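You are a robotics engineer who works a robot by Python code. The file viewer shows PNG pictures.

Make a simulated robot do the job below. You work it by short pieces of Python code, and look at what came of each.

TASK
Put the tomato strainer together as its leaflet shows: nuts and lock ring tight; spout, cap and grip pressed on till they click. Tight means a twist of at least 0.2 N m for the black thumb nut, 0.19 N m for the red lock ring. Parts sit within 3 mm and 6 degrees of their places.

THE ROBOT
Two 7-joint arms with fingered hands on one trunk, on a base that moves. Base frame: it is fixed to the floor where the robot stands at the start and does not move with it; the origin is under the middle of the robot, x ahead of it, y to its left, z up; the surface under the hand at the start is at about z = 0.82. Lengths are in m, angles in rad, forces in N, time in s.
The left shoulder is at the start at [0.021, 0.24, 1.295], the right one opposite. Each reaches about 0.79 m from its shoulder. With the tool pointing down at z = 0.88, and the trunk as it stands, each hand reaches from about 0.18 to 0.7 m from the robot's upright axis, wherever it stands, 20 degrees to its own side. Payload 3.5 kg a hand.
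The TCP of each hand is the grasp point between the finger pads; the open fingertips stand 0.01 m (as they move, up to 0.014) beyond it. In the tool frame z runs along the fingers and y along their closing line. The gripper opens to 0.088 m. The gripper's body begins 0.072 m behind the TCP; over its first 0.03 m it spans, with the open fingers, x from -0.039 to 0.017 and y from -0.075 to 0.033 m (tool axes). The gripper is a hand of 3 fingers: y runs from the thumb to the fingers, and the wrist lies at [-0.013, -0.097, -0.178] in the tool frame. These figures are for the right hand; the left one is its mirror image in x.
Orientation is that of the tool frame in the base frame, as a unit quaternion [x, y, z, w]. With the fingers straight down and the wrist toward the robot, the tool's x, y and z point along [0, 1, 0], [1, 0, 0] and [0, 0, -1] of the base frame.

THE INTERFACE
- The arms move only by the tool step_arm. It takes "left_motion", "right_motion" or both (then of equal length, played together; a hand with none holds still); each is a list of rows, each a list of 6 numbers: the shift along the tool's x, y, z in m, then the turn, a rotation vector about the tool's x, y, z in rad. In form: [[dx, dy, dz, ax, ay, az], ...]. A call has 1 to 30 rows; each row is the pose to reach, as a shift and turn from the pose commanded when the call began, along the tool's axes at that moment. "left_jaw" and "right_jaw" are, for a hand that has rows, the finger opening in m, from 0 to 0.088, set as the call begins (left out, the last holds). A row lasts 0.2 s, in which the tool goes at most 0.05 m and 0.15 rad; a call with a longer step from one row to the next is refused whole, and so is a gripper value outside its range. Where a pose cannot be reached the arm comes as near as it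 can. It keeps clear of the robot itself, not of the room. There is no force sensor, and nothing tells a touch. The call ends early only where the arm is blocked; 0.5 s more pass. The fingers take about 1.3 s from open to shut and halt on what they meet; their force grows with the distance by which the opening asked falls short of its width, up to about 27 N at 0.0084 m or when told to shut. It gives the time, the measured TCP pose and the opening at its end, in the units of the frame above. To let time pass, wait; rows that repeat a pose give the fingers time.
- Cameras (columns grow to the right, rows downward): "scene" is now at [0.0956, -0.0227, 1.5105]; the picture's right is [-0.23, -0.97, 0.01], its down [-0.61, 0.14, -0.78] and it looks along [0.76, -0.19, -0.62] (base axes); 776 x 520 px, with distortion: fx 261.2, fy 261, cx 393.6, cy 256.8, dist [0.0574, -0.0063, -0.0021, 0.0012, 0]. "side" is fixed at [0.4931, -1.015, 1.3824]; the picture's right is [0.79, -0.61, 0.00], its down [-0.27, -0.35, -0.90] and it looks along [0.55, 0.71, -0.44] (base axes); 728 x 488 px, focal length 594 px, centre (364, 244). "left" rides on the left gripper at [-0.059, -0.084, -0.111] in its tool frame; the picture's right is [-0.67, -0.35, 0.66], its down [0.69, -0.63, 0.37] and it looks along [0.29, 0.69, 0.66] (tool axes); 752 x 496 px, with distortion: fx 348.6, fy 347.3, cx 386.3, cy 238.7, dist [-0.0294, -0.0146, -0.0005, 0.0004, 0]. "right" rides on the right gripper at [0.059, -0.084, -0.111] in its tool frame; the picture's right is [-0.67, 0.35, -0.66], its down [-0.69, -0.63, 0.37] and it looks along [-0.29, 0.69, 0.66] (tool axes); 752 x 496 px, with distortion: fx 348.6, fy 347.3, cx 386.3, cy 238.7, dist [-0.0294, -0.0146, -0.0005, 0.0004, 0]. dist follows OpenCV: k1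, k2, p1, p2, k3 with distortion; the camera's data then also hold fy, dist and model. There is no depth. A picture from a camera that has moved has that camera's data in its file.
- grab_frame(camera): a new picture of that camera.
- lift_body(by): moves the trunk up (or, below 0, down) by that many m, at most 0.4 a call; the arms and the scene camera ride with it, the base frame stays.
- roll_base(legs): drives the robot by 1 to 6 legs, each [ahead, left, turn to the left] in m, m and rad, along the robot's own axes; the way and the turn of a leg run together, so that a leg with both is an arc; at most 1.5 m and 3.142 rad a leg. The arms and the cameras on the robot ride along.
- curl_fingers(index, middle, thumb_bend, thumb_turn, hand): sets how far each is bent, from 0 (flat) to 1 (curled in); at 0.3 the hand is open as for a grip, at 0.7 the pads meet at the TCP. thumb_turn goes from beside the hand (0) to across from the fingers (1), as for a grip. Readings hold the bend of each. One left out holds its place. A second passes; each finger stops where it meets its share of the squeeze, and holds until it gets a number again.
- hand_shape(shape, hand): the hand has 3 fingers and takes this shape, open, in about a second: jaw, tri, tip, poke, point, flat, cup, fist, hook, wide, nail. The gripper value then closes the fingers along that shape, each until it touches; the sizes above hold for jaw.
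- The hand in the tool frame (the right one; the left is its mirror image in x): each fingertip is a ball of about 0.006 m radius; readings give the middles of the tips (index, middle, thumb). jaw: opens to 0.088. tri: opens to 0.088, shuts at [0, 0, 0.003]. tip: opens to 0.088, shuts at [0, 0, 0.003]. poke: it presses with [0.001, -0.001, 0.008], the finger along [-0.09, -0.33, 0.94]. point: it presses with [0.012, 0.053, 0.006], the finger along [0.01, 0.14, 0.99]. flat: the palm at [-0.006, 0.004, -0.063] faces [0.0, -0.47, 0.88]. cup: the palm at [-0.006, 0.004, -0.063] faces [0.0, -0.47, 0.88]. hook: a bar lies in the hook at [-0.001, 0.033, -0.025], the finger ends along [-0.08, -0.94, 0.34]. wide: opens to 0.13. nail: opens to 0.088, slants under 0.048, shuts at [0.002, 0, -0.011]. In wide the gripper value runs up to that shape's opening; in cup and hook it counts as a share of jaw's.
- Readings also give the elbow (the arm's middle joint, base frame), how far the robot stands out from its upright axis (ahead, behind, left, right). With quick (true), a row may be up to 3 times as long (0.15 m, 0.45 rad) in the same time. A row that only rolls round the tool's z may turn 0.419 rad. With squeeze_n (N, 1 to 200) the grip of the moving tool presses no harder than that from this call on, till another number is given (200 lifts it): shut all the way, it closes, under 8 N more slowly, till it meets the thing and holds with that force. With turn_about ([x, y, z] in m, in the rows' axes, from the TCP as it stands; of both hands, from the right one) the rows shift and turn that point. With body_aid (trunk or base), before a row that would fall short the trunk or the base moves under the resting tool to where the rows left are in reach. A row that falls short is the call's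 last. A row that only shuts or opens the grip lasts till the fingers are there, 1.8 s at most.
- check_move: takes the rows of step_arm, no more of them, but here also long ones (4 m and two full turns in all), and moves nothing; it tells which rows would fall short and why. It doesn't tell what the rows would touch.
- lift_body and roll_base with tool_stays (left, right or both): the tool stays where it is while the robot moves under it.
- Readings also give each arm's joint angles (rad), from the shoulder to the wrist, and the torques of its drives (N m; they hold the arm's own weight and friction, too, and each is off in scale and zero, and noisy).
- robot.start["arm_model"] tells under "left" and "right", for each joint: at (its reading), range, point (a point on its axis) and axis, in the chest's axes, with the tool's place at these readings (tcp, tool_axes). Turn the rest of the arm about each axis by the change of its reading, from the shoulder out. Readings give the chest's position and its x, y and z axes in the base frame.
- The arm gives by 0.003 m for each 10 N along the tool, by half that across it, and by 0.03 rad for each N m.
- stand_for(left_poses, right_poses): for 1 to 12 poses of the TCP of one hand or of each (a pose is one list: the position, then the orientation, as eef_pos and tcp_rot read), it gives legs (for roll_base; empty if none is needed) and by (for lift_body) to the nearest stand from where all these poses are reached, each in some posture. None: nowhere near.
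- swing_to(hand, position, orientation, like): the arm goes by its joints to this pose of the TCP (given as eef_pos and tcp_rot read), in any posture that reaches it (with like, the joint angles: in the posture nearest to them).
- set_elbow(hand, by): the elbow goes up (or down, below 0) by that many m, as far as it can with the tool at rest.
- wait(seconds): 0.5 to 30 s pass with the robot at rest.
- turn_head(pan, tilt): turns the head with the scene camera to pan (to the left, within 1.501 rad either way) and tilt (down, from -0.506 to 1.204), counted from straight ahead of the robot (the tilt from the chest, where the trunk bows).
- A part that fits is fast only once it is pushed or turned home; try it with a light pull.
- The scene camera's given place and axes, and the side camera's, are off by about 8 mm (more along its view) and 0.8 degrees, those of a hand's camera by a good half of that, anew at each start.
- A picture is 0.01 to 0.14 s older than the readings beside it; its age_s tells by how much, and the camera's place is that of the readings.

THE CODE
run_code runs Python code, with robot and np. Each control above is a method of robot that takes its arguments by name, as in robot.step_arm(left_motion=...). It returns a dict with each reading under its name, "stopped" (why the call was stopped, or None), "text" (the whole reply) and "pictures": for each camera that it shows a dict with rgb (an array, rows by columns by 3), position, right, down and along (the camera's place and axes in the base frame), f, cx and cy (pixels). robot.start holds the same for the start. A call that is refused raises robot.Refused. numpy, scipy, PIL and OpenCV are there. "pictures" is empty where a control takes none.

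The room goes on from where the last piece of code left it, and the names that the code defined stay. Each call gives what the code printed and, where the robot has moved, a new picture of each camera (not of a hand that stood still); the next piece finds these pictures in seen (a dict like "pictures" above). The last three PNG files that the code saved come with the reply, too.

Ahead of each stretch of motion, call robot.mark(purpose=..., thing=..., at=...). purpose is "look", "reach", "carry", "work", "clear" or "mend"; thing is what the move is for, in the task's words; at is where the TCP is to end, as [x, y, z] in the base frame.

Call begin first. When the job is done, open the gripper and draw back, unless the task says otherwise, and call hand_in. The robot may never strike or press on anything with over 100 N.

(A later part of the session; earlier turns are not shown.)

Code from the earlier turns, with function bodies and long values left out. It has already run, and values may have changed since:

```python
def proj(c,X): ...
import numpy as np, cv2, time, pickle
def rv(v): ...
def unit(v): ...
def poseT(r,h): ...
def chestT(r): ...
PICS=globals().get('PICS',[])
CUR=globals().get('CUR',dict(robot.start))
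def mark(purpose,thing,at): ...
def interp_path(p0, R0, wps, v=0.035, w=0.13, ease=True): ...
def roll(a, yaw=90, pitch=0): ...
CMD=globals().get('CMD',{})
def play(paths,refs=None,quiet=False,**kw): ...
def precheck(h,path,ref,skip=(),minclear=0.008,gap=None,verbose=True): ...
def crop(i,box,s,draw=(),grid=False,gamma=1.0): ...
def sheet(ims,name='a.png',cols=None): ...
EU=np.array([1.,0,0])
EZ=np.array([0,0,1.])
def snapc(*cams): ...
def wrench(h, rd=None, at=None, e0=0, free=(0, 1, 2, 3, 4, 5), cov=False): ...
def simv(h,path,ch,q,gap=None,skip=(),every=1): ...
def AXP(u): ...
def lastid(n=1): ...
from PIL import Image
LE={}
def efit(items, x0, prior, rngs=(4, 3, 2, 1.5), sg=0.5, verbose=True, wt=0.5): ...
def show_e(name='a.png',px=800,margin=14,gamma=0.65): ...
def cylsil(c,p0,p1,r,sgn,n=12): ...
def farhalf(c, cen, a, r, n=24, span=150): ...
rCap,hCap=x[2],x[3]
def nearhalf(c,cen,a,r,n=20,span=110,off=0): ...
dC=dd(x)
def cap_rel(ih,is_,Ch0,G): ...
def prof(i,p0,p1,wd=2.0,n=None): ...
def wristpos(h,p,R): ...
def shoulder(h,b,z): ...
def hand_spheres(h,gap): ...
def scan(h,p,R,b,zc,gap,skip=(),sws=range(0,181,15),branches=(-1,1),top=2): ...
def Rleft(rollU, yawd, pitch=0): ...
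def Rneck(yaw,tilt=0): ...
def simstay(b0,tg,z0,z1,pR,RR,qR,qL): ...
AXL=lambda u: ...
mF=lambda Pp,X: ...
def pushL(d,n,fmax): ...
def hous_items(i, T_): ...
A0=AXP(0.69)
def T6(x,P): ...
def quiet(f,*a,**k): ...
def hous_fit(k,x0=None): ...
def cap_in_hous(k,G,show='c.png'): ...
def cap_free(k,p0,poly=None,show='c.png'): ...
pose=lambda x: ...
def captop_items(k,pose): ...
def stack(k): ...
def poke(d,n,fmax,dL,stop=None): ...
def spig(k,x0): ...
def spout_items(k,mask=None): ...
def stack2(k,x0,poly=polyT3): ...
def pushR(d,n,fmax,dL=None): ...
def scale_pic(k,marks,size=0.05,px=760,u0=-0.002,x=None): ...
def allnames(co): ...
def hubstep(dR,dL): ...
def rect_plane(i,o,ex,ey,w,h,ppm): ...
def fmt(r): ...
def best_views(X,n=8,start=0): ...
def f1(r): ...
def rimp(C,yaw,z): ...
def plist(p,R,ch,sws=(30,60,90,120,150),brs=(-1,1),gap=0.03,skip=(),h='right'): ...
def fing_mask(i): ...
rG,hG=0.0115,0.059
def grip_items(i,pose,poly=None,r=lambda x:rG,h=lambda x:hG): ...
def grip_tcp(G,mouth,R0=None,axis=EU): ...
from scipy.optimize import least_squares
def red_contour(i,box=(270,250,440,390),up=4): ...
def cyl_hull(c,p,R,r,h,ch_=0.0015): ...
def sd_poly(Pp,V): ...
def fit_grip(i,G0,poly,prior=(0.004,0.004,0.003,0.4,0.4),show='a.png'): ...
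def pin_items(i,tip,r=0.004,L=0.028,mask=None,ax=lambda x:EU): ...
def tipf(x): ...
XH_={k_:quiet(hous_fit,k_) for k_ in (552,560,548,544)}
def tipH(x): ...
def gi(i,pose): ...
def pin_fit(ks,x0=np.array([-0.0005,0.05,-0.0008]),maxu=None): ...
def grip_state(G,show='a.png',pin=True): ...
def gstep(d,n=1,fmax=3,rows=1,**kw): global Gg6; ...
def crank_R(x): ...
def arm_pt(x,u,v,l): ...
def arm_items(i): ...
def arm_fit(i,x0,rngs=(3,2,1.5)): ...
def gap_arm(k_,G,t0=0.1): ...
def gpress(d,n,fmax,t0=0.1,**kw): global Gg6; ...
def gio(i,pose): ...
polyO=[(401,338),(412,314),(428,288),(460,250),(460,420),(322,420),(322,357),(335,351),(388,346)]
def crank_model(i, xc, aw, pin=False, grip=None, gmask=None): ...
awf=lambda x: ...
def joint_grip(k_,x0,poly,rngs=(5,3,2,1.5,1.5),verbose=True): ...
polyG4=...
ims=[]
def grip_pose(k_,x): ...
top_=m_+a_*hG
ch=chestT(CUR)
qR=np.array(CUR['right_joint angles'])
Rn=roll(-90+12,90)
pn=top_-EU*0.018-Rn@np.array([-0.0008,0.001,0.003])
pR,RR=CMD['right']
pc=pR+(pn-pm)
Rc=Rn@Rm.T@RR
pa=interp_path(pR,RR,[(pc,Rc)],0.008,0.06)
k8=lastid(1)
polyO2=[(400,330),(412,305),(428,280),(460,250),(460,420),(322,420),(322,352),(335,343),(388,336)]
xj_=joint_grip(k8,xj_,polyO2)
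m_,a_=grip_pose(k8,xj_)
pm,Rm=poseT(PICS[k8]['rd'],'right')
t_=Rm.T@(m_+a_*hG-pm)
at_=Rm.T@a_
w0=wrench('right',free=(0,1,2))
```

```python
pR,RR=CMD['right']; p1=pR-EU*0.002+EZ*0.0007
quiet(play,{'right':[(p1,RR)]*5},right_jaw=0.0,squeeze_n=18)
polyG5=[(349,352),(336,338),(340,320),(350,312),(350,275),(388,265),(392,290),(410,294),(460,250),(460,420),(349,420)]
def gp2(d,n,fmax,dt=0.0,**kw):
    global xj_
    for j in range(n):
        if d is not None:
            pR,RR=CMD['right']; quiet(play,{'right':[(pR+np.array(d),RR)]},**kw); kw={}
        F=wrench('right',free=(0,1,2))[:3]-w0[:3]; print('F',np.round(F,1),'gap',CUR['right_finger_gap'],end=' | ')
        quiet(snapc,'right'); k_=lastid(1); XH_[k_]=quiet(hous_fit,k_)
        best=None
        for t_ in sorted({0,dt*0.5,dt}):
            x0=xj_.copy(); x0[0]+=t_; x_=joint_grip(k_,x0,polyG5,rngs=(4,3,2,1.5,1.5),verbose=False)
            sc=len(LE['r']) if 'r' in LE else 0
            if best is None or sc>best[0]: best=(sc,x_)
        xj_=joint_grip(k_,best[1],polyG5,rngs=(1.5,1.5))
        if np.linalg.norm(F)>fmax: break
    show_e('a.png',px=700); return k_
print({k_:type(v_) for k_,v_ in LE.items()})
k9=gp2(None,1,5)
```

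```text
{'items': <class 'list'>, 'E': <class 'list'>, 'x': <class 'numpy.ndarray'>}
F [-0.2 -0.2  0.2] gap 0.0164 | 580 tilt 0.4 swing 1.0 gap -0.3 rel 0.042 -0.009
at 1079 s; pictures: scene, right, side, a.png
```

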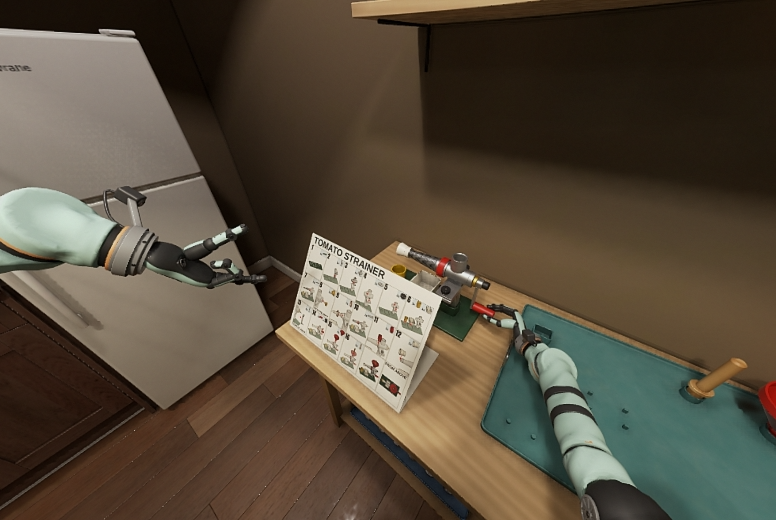

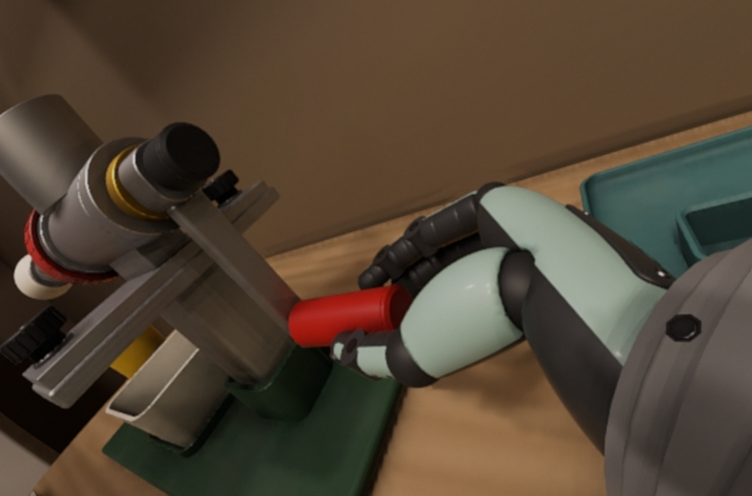

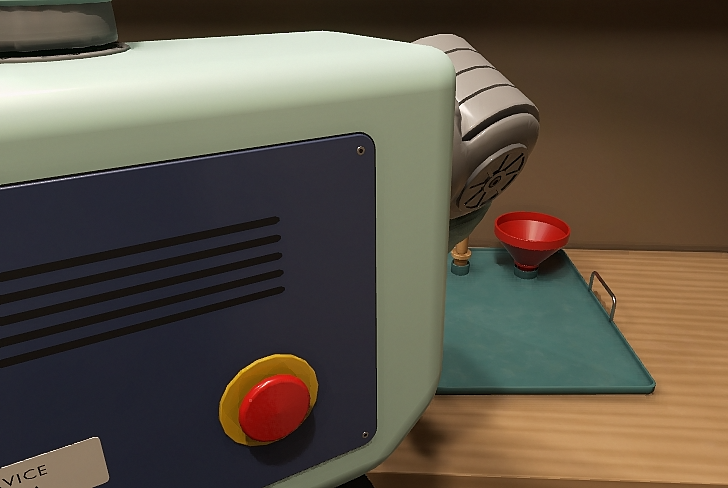

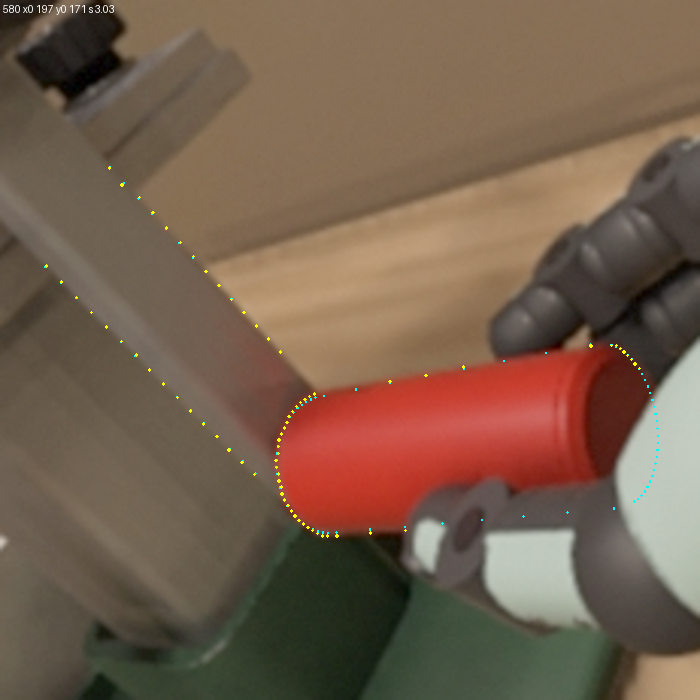

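```python
def gp2(d,n,fmax,**kw):
    global xj_,kprev
    for j in range(n):
        uv0=proj(PICS[kprev],grip_pose(kprev,xj_)[0])
        pR,RR=CMD['right']; quiet(play,{'right':[(pR+np.array(d),RR)]},**kw); kw={}
        F=wrench('right',free=(0,1,2))[:3]-w0[:3]; print('F',np.round(F,1),'jaw',CUR['right_finger_gap'],end=' | ')
        quiet(snapc,'right'); k_=lastid(1); XH_[k_]=quiet(hous_fit,k_)
        y=least_squares(lambda y:proj(PICS[k_],grip_pose(k_,np.r_[y,xj_[2:]])[0])-uv0,xj_[:2]).x
        xj_=joint_grip(k_,np.r_[y,xj_[2:]],polyG5,rngs=(4,3,2,1.5,1.5)); kprev=k_
        if np.linalg.norm(F)>fmax: break
    show_e('a.png',px=700); return k_
kprev=k9
mark('work','red grip',poseT(CUR,'right')[0]-EU*0.009)
k9=gp2([-0.005,0,-0.001],2,8)
k9=gp2([-0.003,0,0],3,12)
```

```text
F [-1.3  0.1 -0.3] jaw 0.0143 | 581 tilt 4.0 swing 2.0 gap 0.2 rel 0.056 -0.005
F [-3.1  0.6 -1.9] jaw 0.0154 | 582 tilt 5.0 swing 2.1 gap 0.3 rel 0.046 -0.013
F [-4.5  0.2 -0.6] jaw 0.0153 | 583 tilt 5.4 swing 2.0 gap 0.1 rel 0.049 -0.013
F [-7.6  1.  -1.5] jaw 0.0153 | 584 tilt 5.6 swing 1.5 gap -0.3 rel 0.039 -0.022
F [-10.    0.5  -2.7] jaw 0.0155 | 585 tilt 6.7 swing 1.8 gap -0.4 rel 0.044 -0.024
at 1082 s; pictures: scene, right, left, side, a.png
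```

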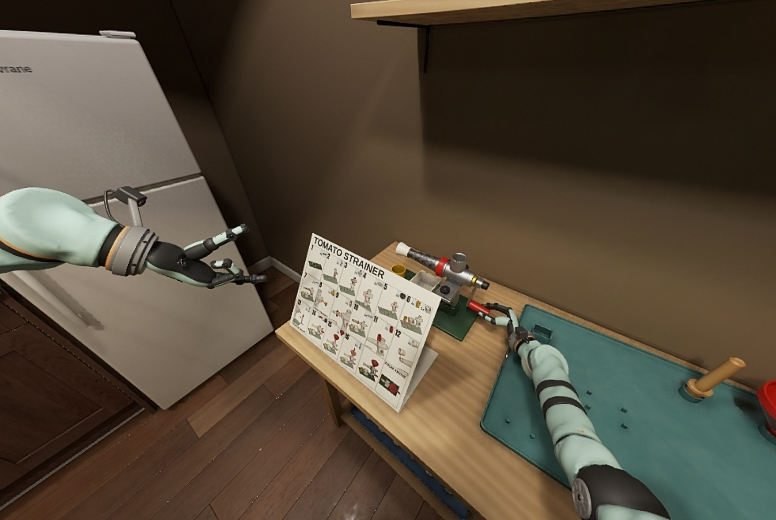

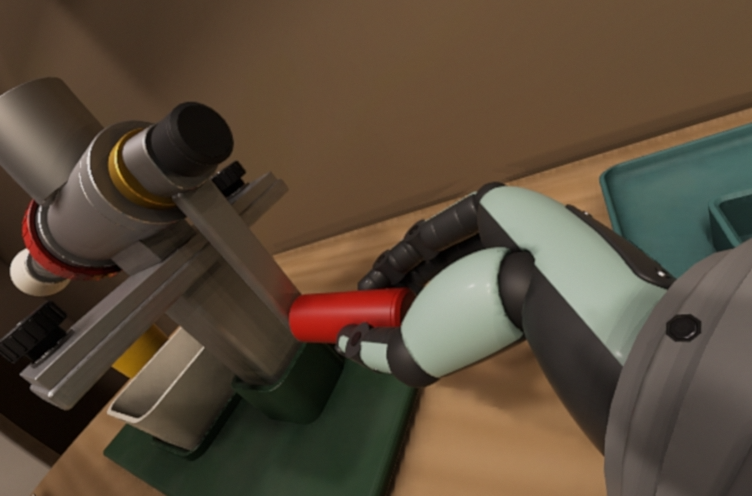

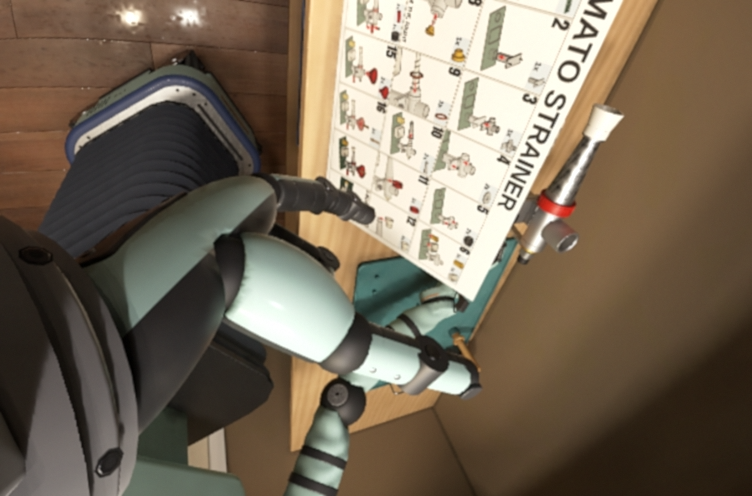

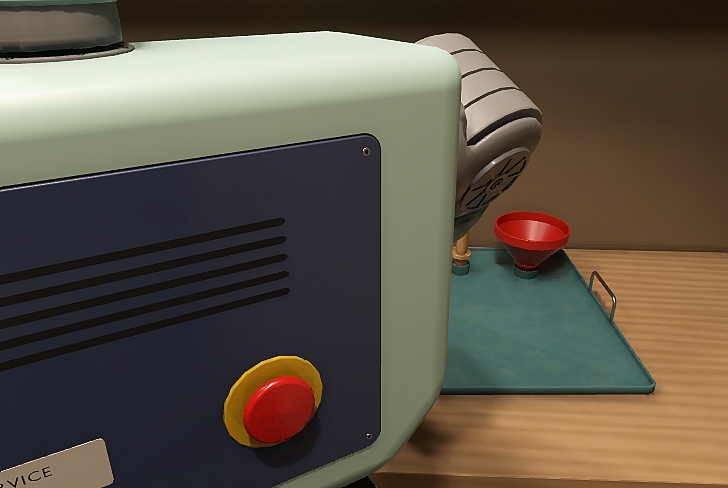

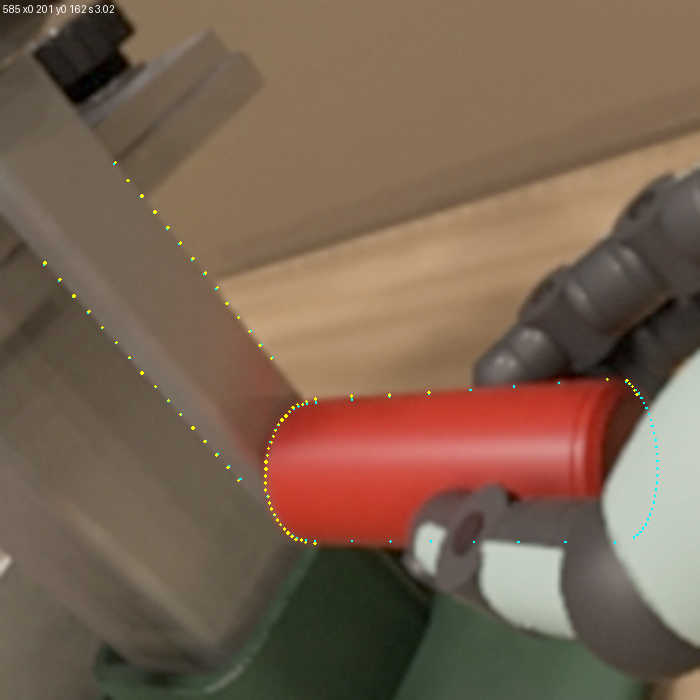

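```python
sheet([scale_pic(k_,[(2.7,0.0115,'red'),(6.1+hCap*1000,0.0085,'cyan'),(-11.1,0.0155,'blue')],px=750,size=0.055,u0=0.003,x=XH_[k_]) for k_ in (580,585)]+[crop(k_,(265,275,345,355),9.37,gamma=0.6) for k_ in (580,585)],'a.png',2)
```

```text
at 1082 s; pictures: a.png
```

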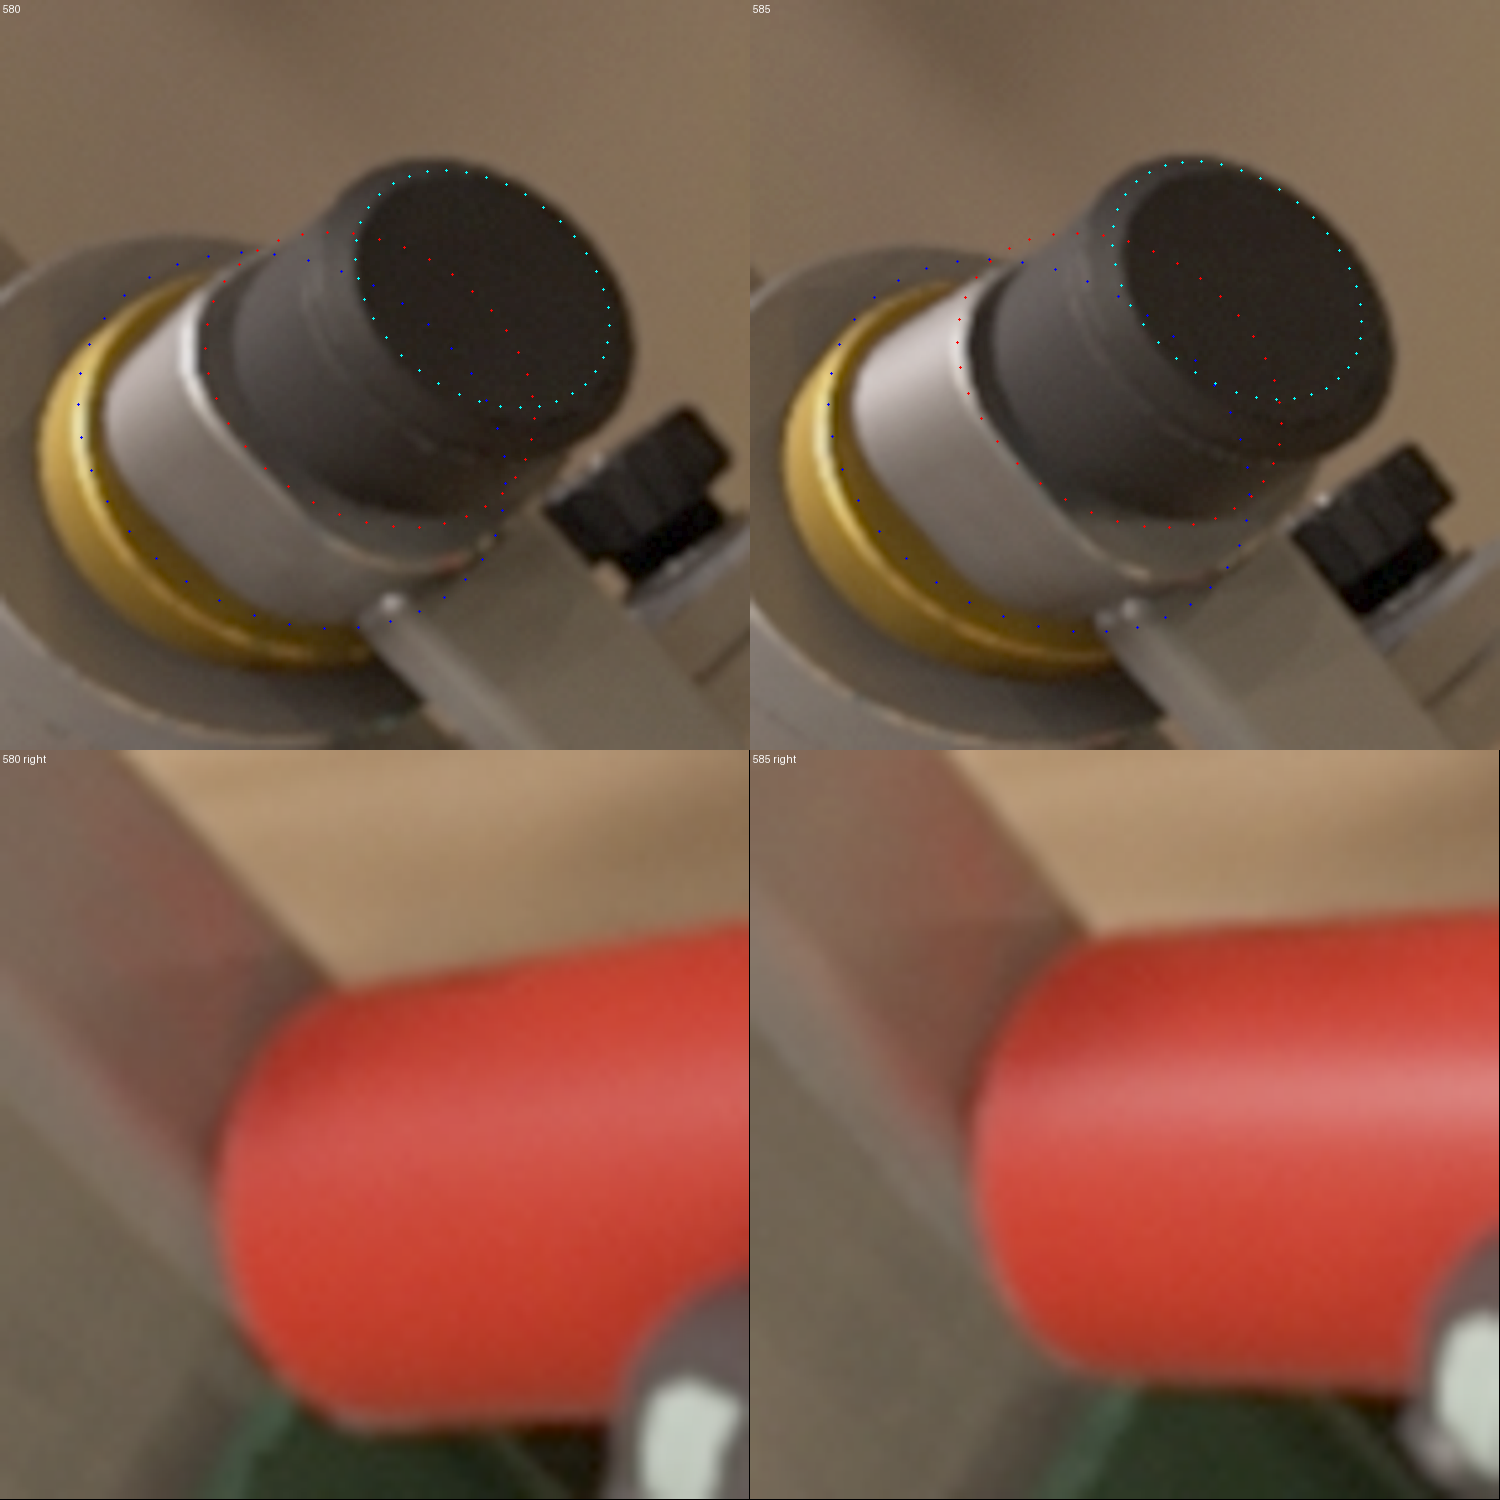

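```python
pR,RR=CMD['right']
quiet(play,{'right':[(pR+np.array([0.005,0,0.0005])*j,RR) for j in (1,2)]})
mark('work','red grip',poseT(CUR,'right')[0]+EU*0.014)
k9=gp2([0.005,0,0.001],1,20)
k9=gp2([0.004,0,0.001],4,2.2)
```

```text
F [-0.6 -0.1 -1.3] jaw 0.0154 | 586 tilt 2.6 swing 1.4 gap -0.5 rel 0.042 -0.016
F [ 0.1  0.  -2.2] jaw 0.0154 | 587 tilt -0.6 swing 1.3 gap -0.7 rel 0.045 -0.027
at 1084 s; pictures: scene, right, left, side, a.png
```

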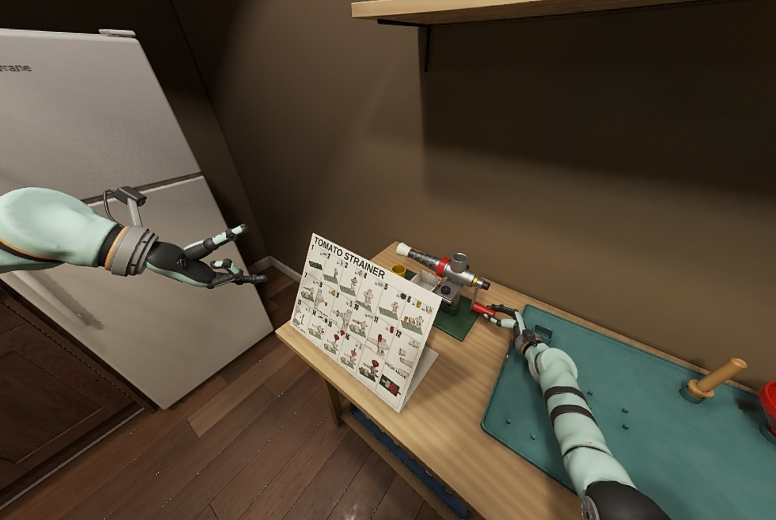

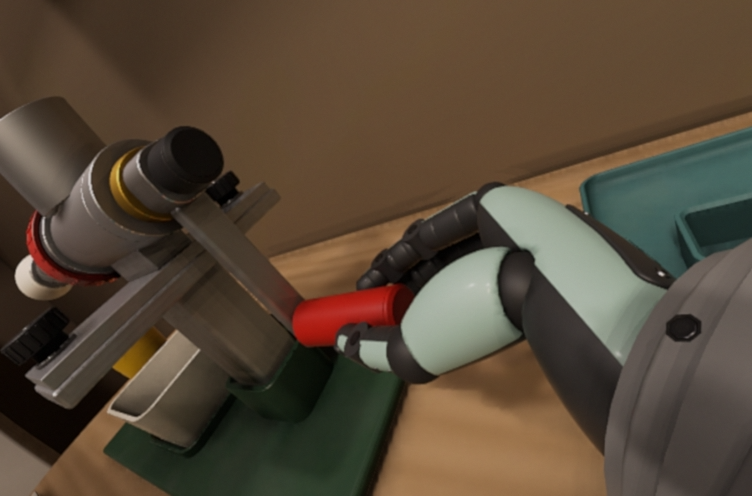

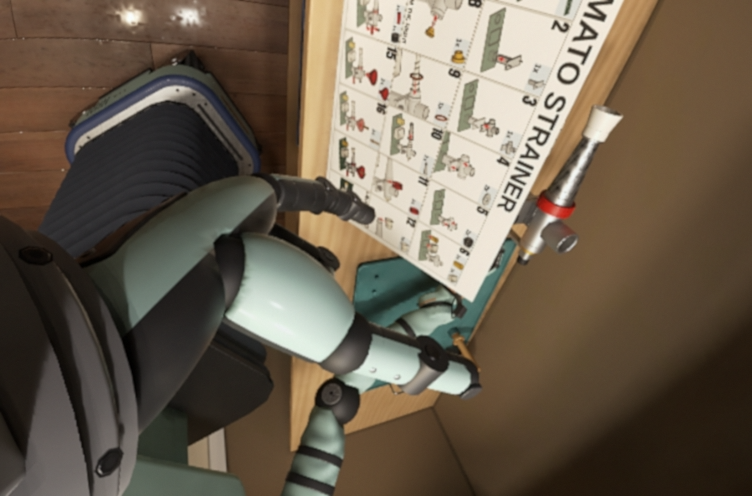

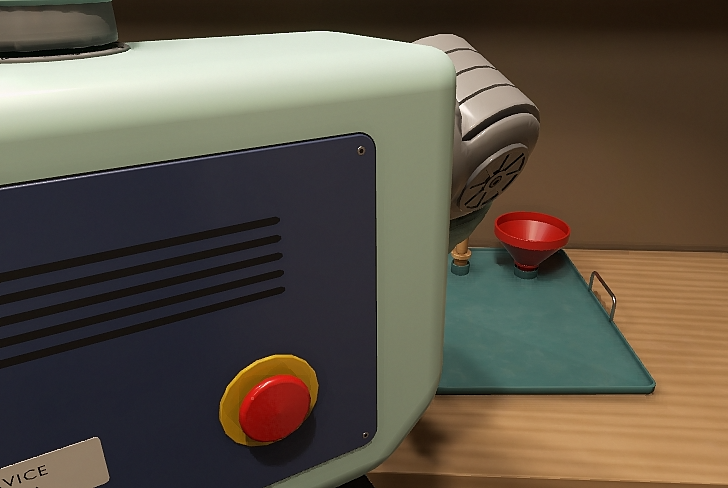

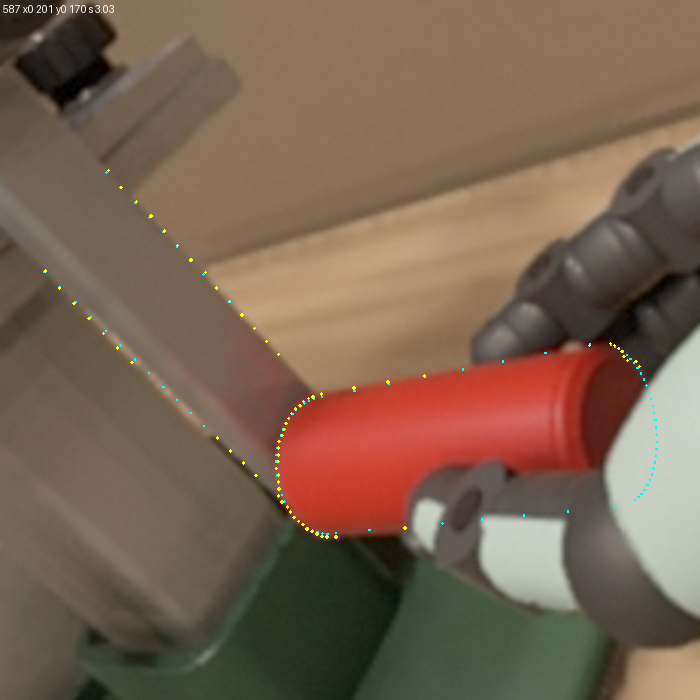

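```python
k9=gp2([0.003,0,0.003],1,20)
k9=gp2([0.002,0,0.0006],2,1.8)
scale_pic(k9,[(2.7,0.0115,'red'),(6.1+hCap*1000,0.0085,'cyan'),(-11.1,0.0155,'blue')],px=750,size=0.055,u0=0.003,x=XH_[k9]).save('b.png')
```

```text
F [-1.9  0.4  1. ] jaw 0.0159 | 588 tilt -2.4 swing 2.1 gap -0.8 rel 0.051 -0.029
F [-0.1 -0.2  0.4] jaw 0.0159 | 589 tilt -3.7 swing 1.6 gap -0.8 rel 0.047 -0.027
F [ 0.7 -1.   0.3] jaw 0.0159 | 590 tilt -4.2 swing 2.0 gap -1.0 rel 0.051 -0.018
at 1086 s; pictures: scene, right, side, a.png, b.png
```

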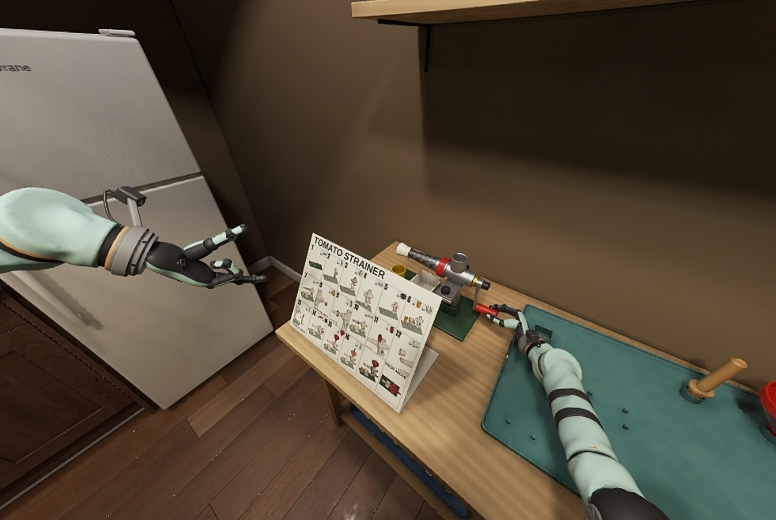

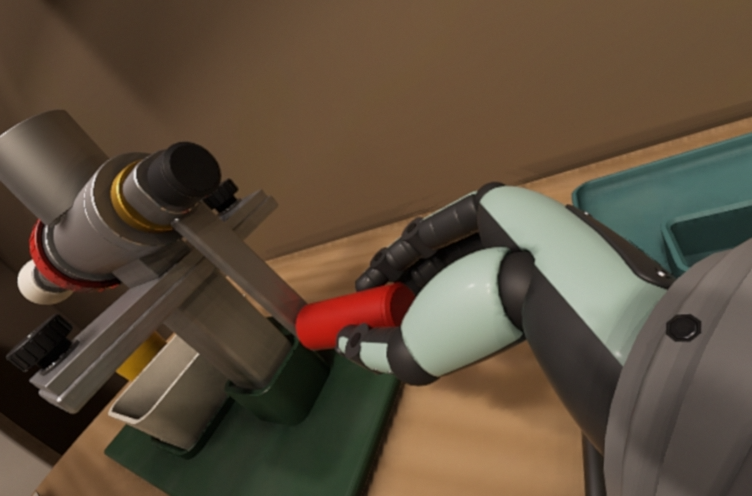

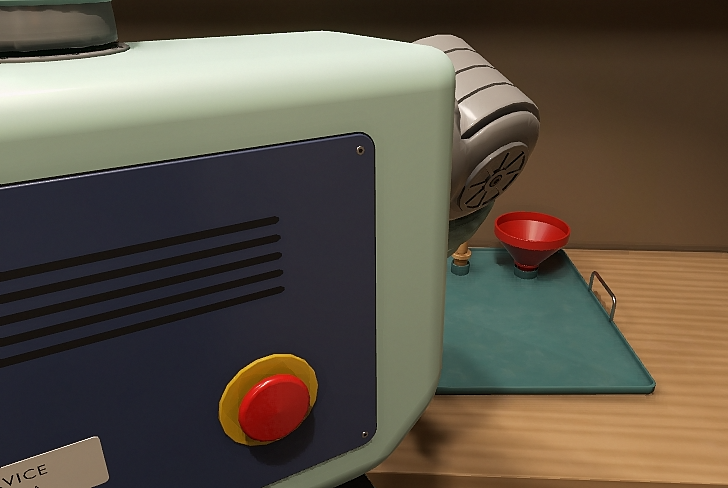

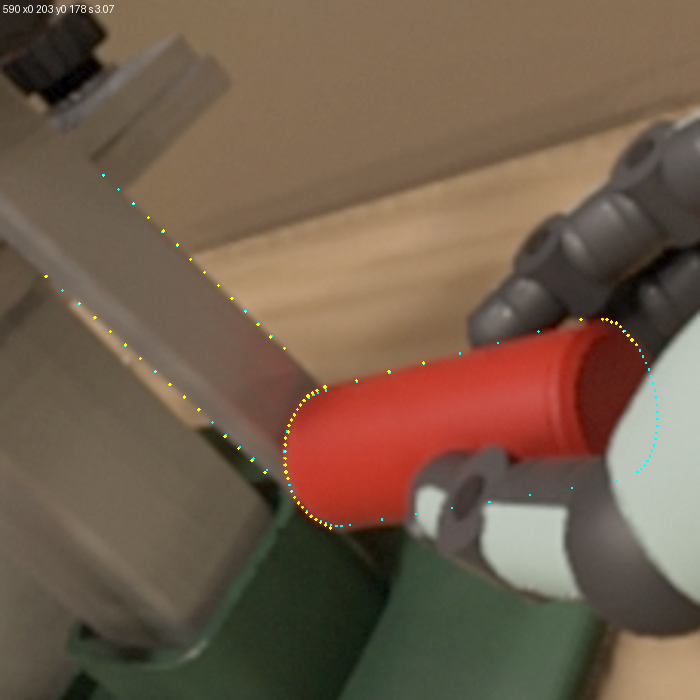

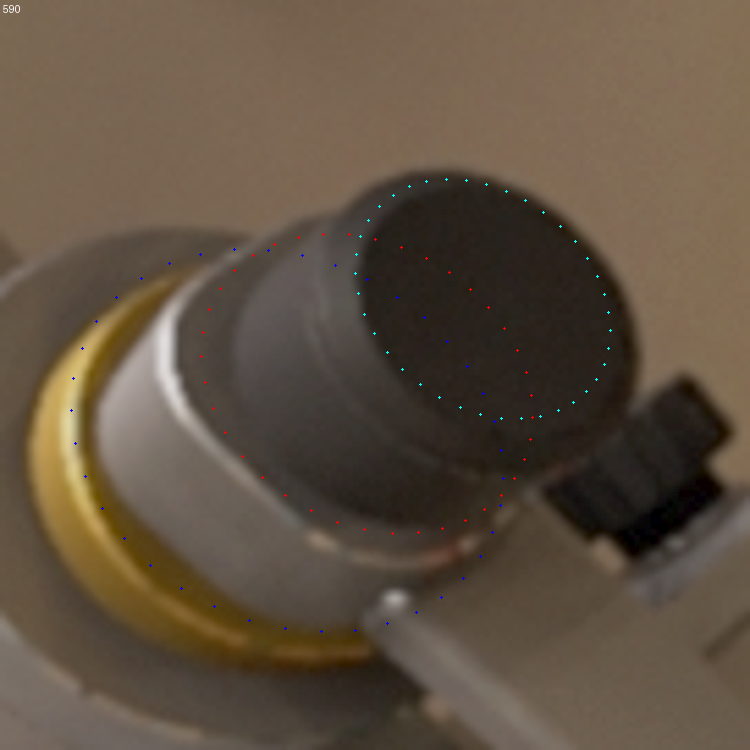

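```python
k9=gp2([0.0022,0,0.0003],1,20)
scale_pic(k9,[(2.7,0.0115,'red'),(6.1+hCap*1000,0.0085,'cyan'),(-11.1,0.0155,'blue')],px=750,size=0.055,u0=0.003,x=XH_[k9]).save('b.png')
```

```text
F [0.5 0.2 0.1] jaw 0.0159 | 591 tilt -5.8 swing 2.2 gap -1.9 rel 0.051 -0.032
at 1087 s; pictures: scene, side, a.png, b.png
```

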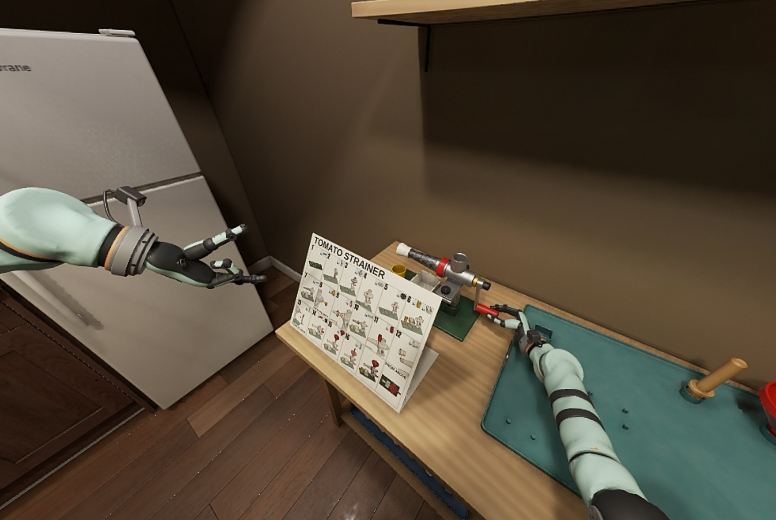

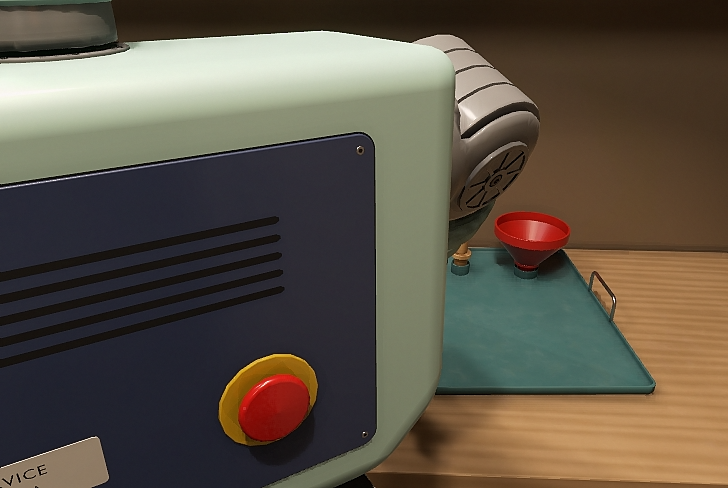

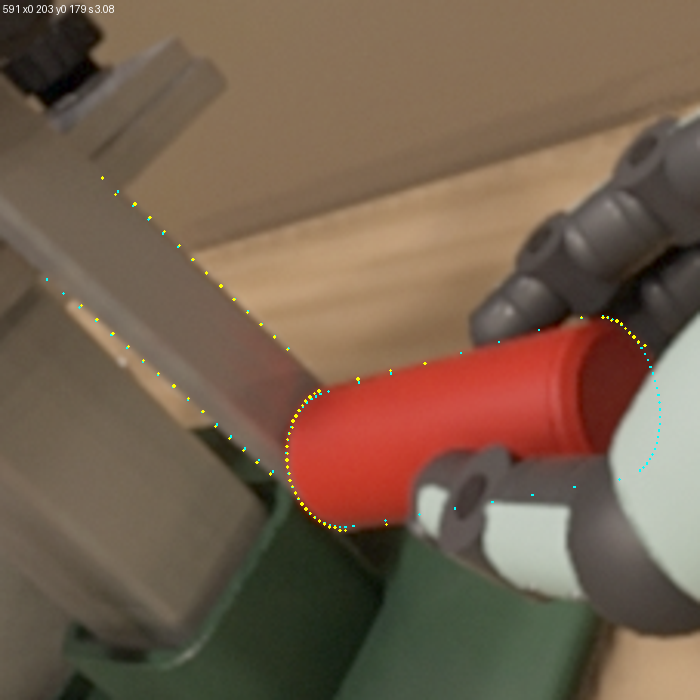

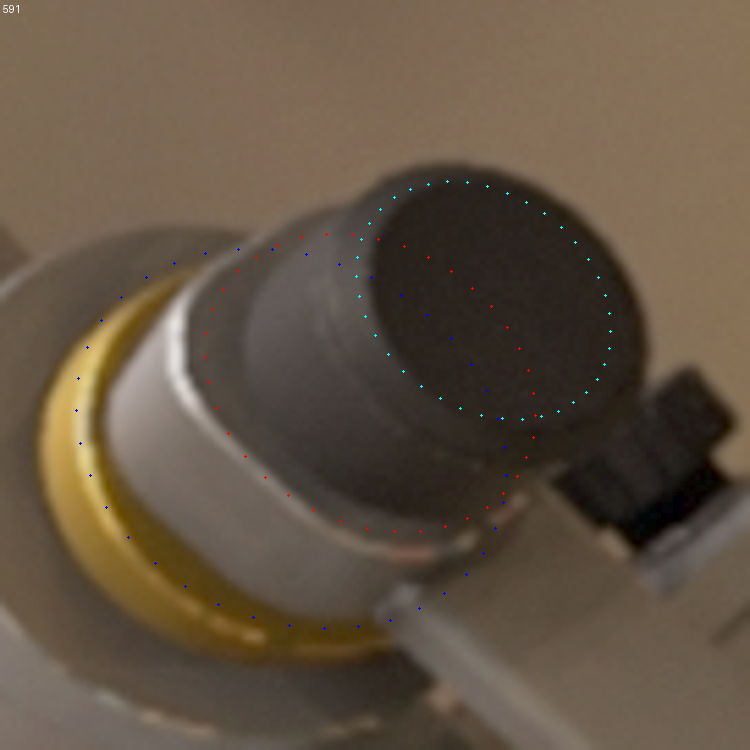

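```python
k9=gp2([0.003,0,0.0002],1,20)
scale_pic(k9,[(2.7,0.0115,'red'),(6.1+hCap*1000,0.0085,'cyan'),(-11.1,0.0155,'blue')],px=750,size=0.055,u0=0.003,x=XH_[k9]).save('b.png')
```

```text
F [ 3.7 -1.2  0.8] jaw 0.0159 | 592 tilt -7.7 swing 1.6 gap -2.2 rel 0.046 -0.045
at 1088 s; pictures: scene, side, a.png, b.png
```

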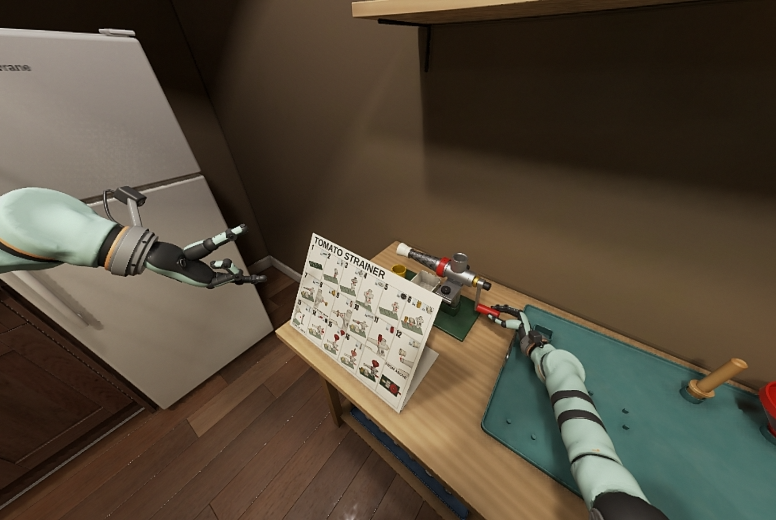

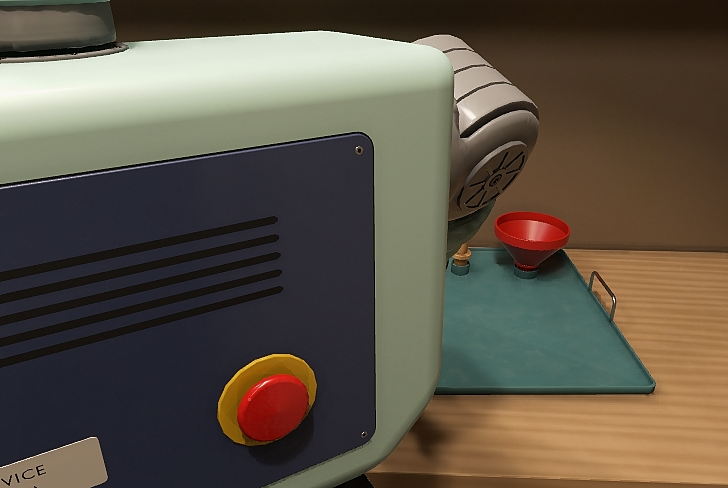

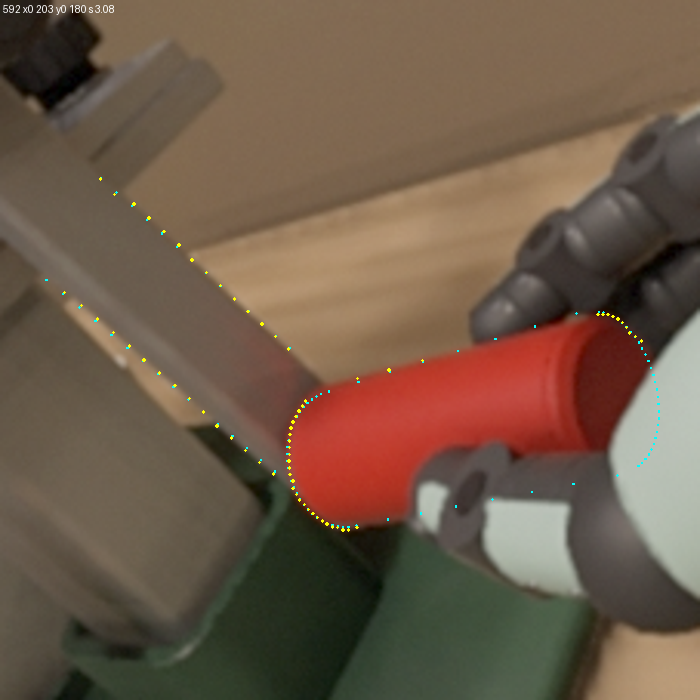

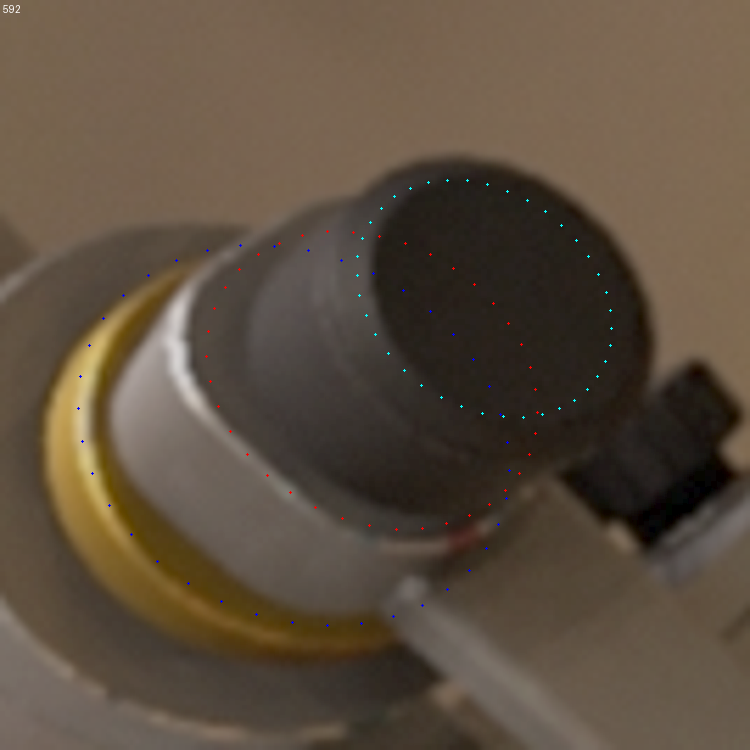

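```python
pR,RR=CMD['right']
mark('work','crank and bushing',poseT(CUR,'right')[0]-EU*0.02)
quiet(play,{'right':[(pR+np.array([-0.0055,0,-0.0015])*j,RR) for j in (1,2,3)]})
k9=gp2([-0.0055,0,-0.0015],1,20); ka=k9
k9=gp2([0.0085,0,0.003],1,20)
sheet([scale_pic(k_,[(2.7,0.0115,'red'),(6.1+hCap*1000,0.0085,'cyan'),(-11.1,0.0155,'blue')],px=750,size=0.055,u0=0.003,x=XH_[k_]) for k_ in (579,ka,k9)],'b.png',3)
```

```text
F [-3.3  0.2  0.1] jaw 0.0149 | 593 tilt 0.3 swing -0.6 gap -2.0 rel 0.036 -0.052
F [-0.2 -0.5  0.9] jaw 0.0149 | 594 tilt 1.3 swing 1.5 gap -0.4 rel 0.055 -0.026
at 1090 s; pictures: scene, right, side, a.png
```

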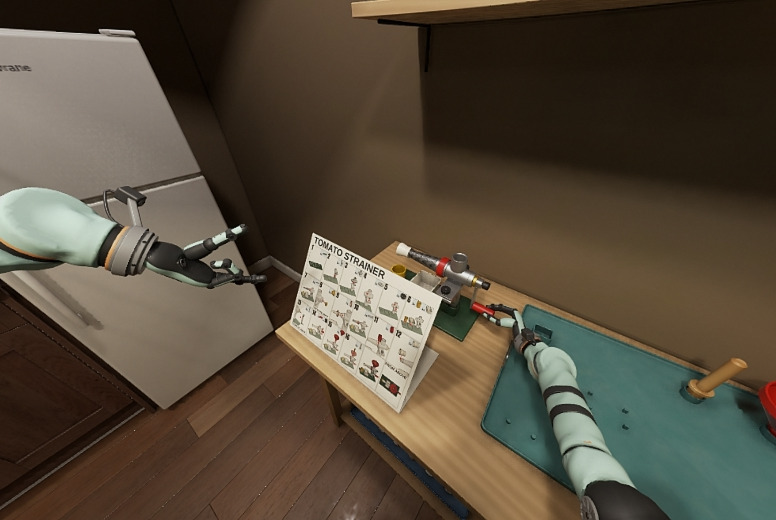

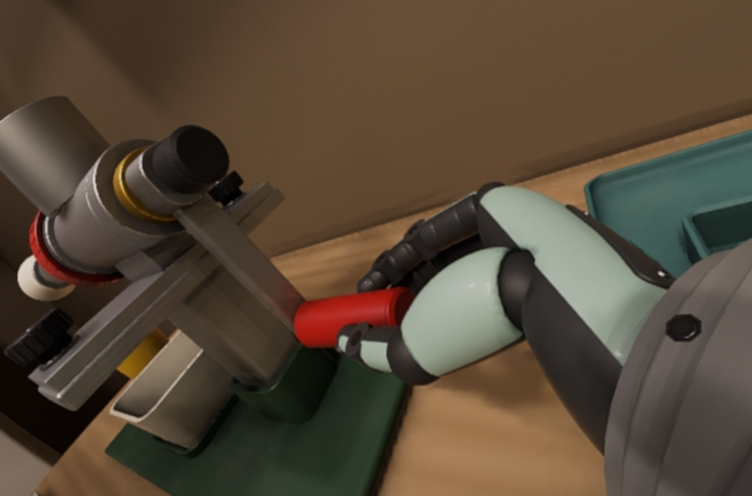

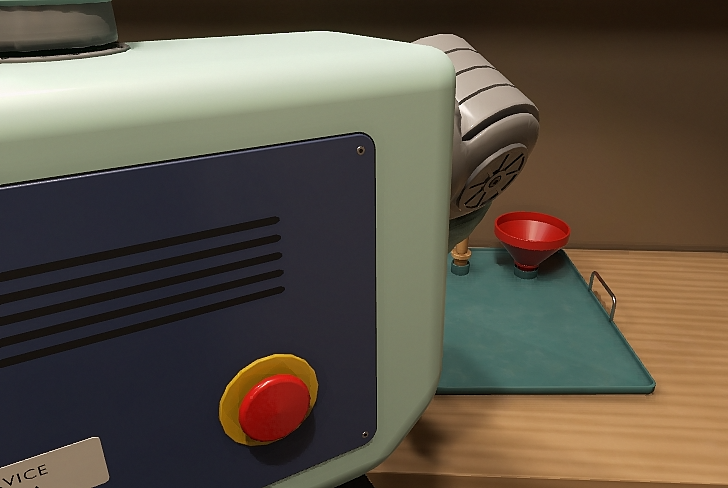

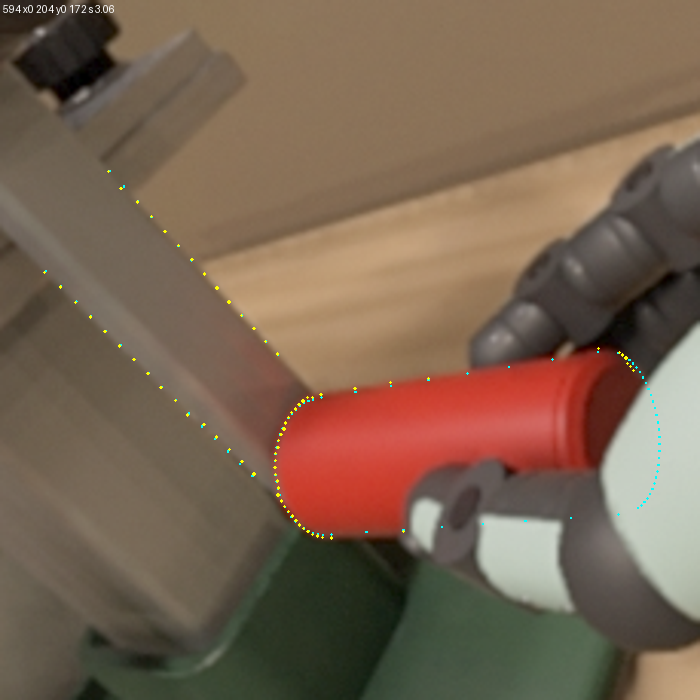

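```python
def stack3(k_,x0=(-0.0105,0.0212,0,0,0,0),show=False):
    xh=XH_[k_] if k_ in XH_ else quiet(hous_fit,k_); c=PICS[k_]; W=lambda P:T6(xh,np.atleast_2d(P))
    cl=dict(c); Rm_=rv(xh[3:6]); cl['position']=Rm_.T@(c['position']-A0-xh[:3])+A0
    bush=lambda x:W(nearhalf(cl,AXP(0.69+x[0]-0.0058)+np.array([0,x[2],x[3]]),EU,rBu,30,150))
    cap=lambda x:W(farhalf(cl,AXP(0.69+x[1]-0.0012)+np.array([0,x[4],x[5]]),EU,rCt,30,170))
    capsil=[(k_,(lambda x,s=s:W(cylsil(cl,AXP(0.69+x[1]-0.005)+np.array([0,x[4],x[5]]),AXP(0.69+x[1]-0.002)+np.array([0,x[4],x[5]]),rCt+0.0002,s,5))),None) for s in (1,-1)]
    x=quiet(efit,[(k_,bush,None),(k_,cap,None)]+capsil,np.array(x0),(0.003,0.003,0.0003,0.0003,0.0003,0.0005),rngs=(4,3,2,1.5))
    return np.round(x*1000,1)
rBu=0.0155; rCt=0.0102
print(dC)
for k_ in (560,579,586,592,594): print(k_,stack3(k_))
show_e('a.png')
sheet([scale_pic(k_,[(2.7,0.0115,'red'),(6.1+hCap*1000,0.0085,'cyan'),(-11.1,0.0155,'blue')],px=700,size=0.055,u0=0.003,x=XH_[k_]) for k_ in (579,594)],'b.png',2)
```

```text
{'r': np.float64(0.010748965934821757), 'h': np.float64(0.014631415183583288), 'ri': np.float64(0.008365933142097028), 'zc': np.float64(0.0006353311939005168), 'rt': np.float64(0.010479625078688755), 'zt': np.float64(0.00043281518440444486)}
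560 [-7.8 21.1  0.  -0.1 -0.1 -0.4]
579 [-7.8 21.4  0.1 -0.1 -0.  -0.4]
586 [-12.3  20.8  -0.   -0.1   0.   -0.9]
592 [-14.5  23.   -0.1  -0.4   0.   -0.5]
594 [-8.3 21.   0.  -0.3  0.  -0.6]
at 1090 s; pictures: a.png, b.png
```

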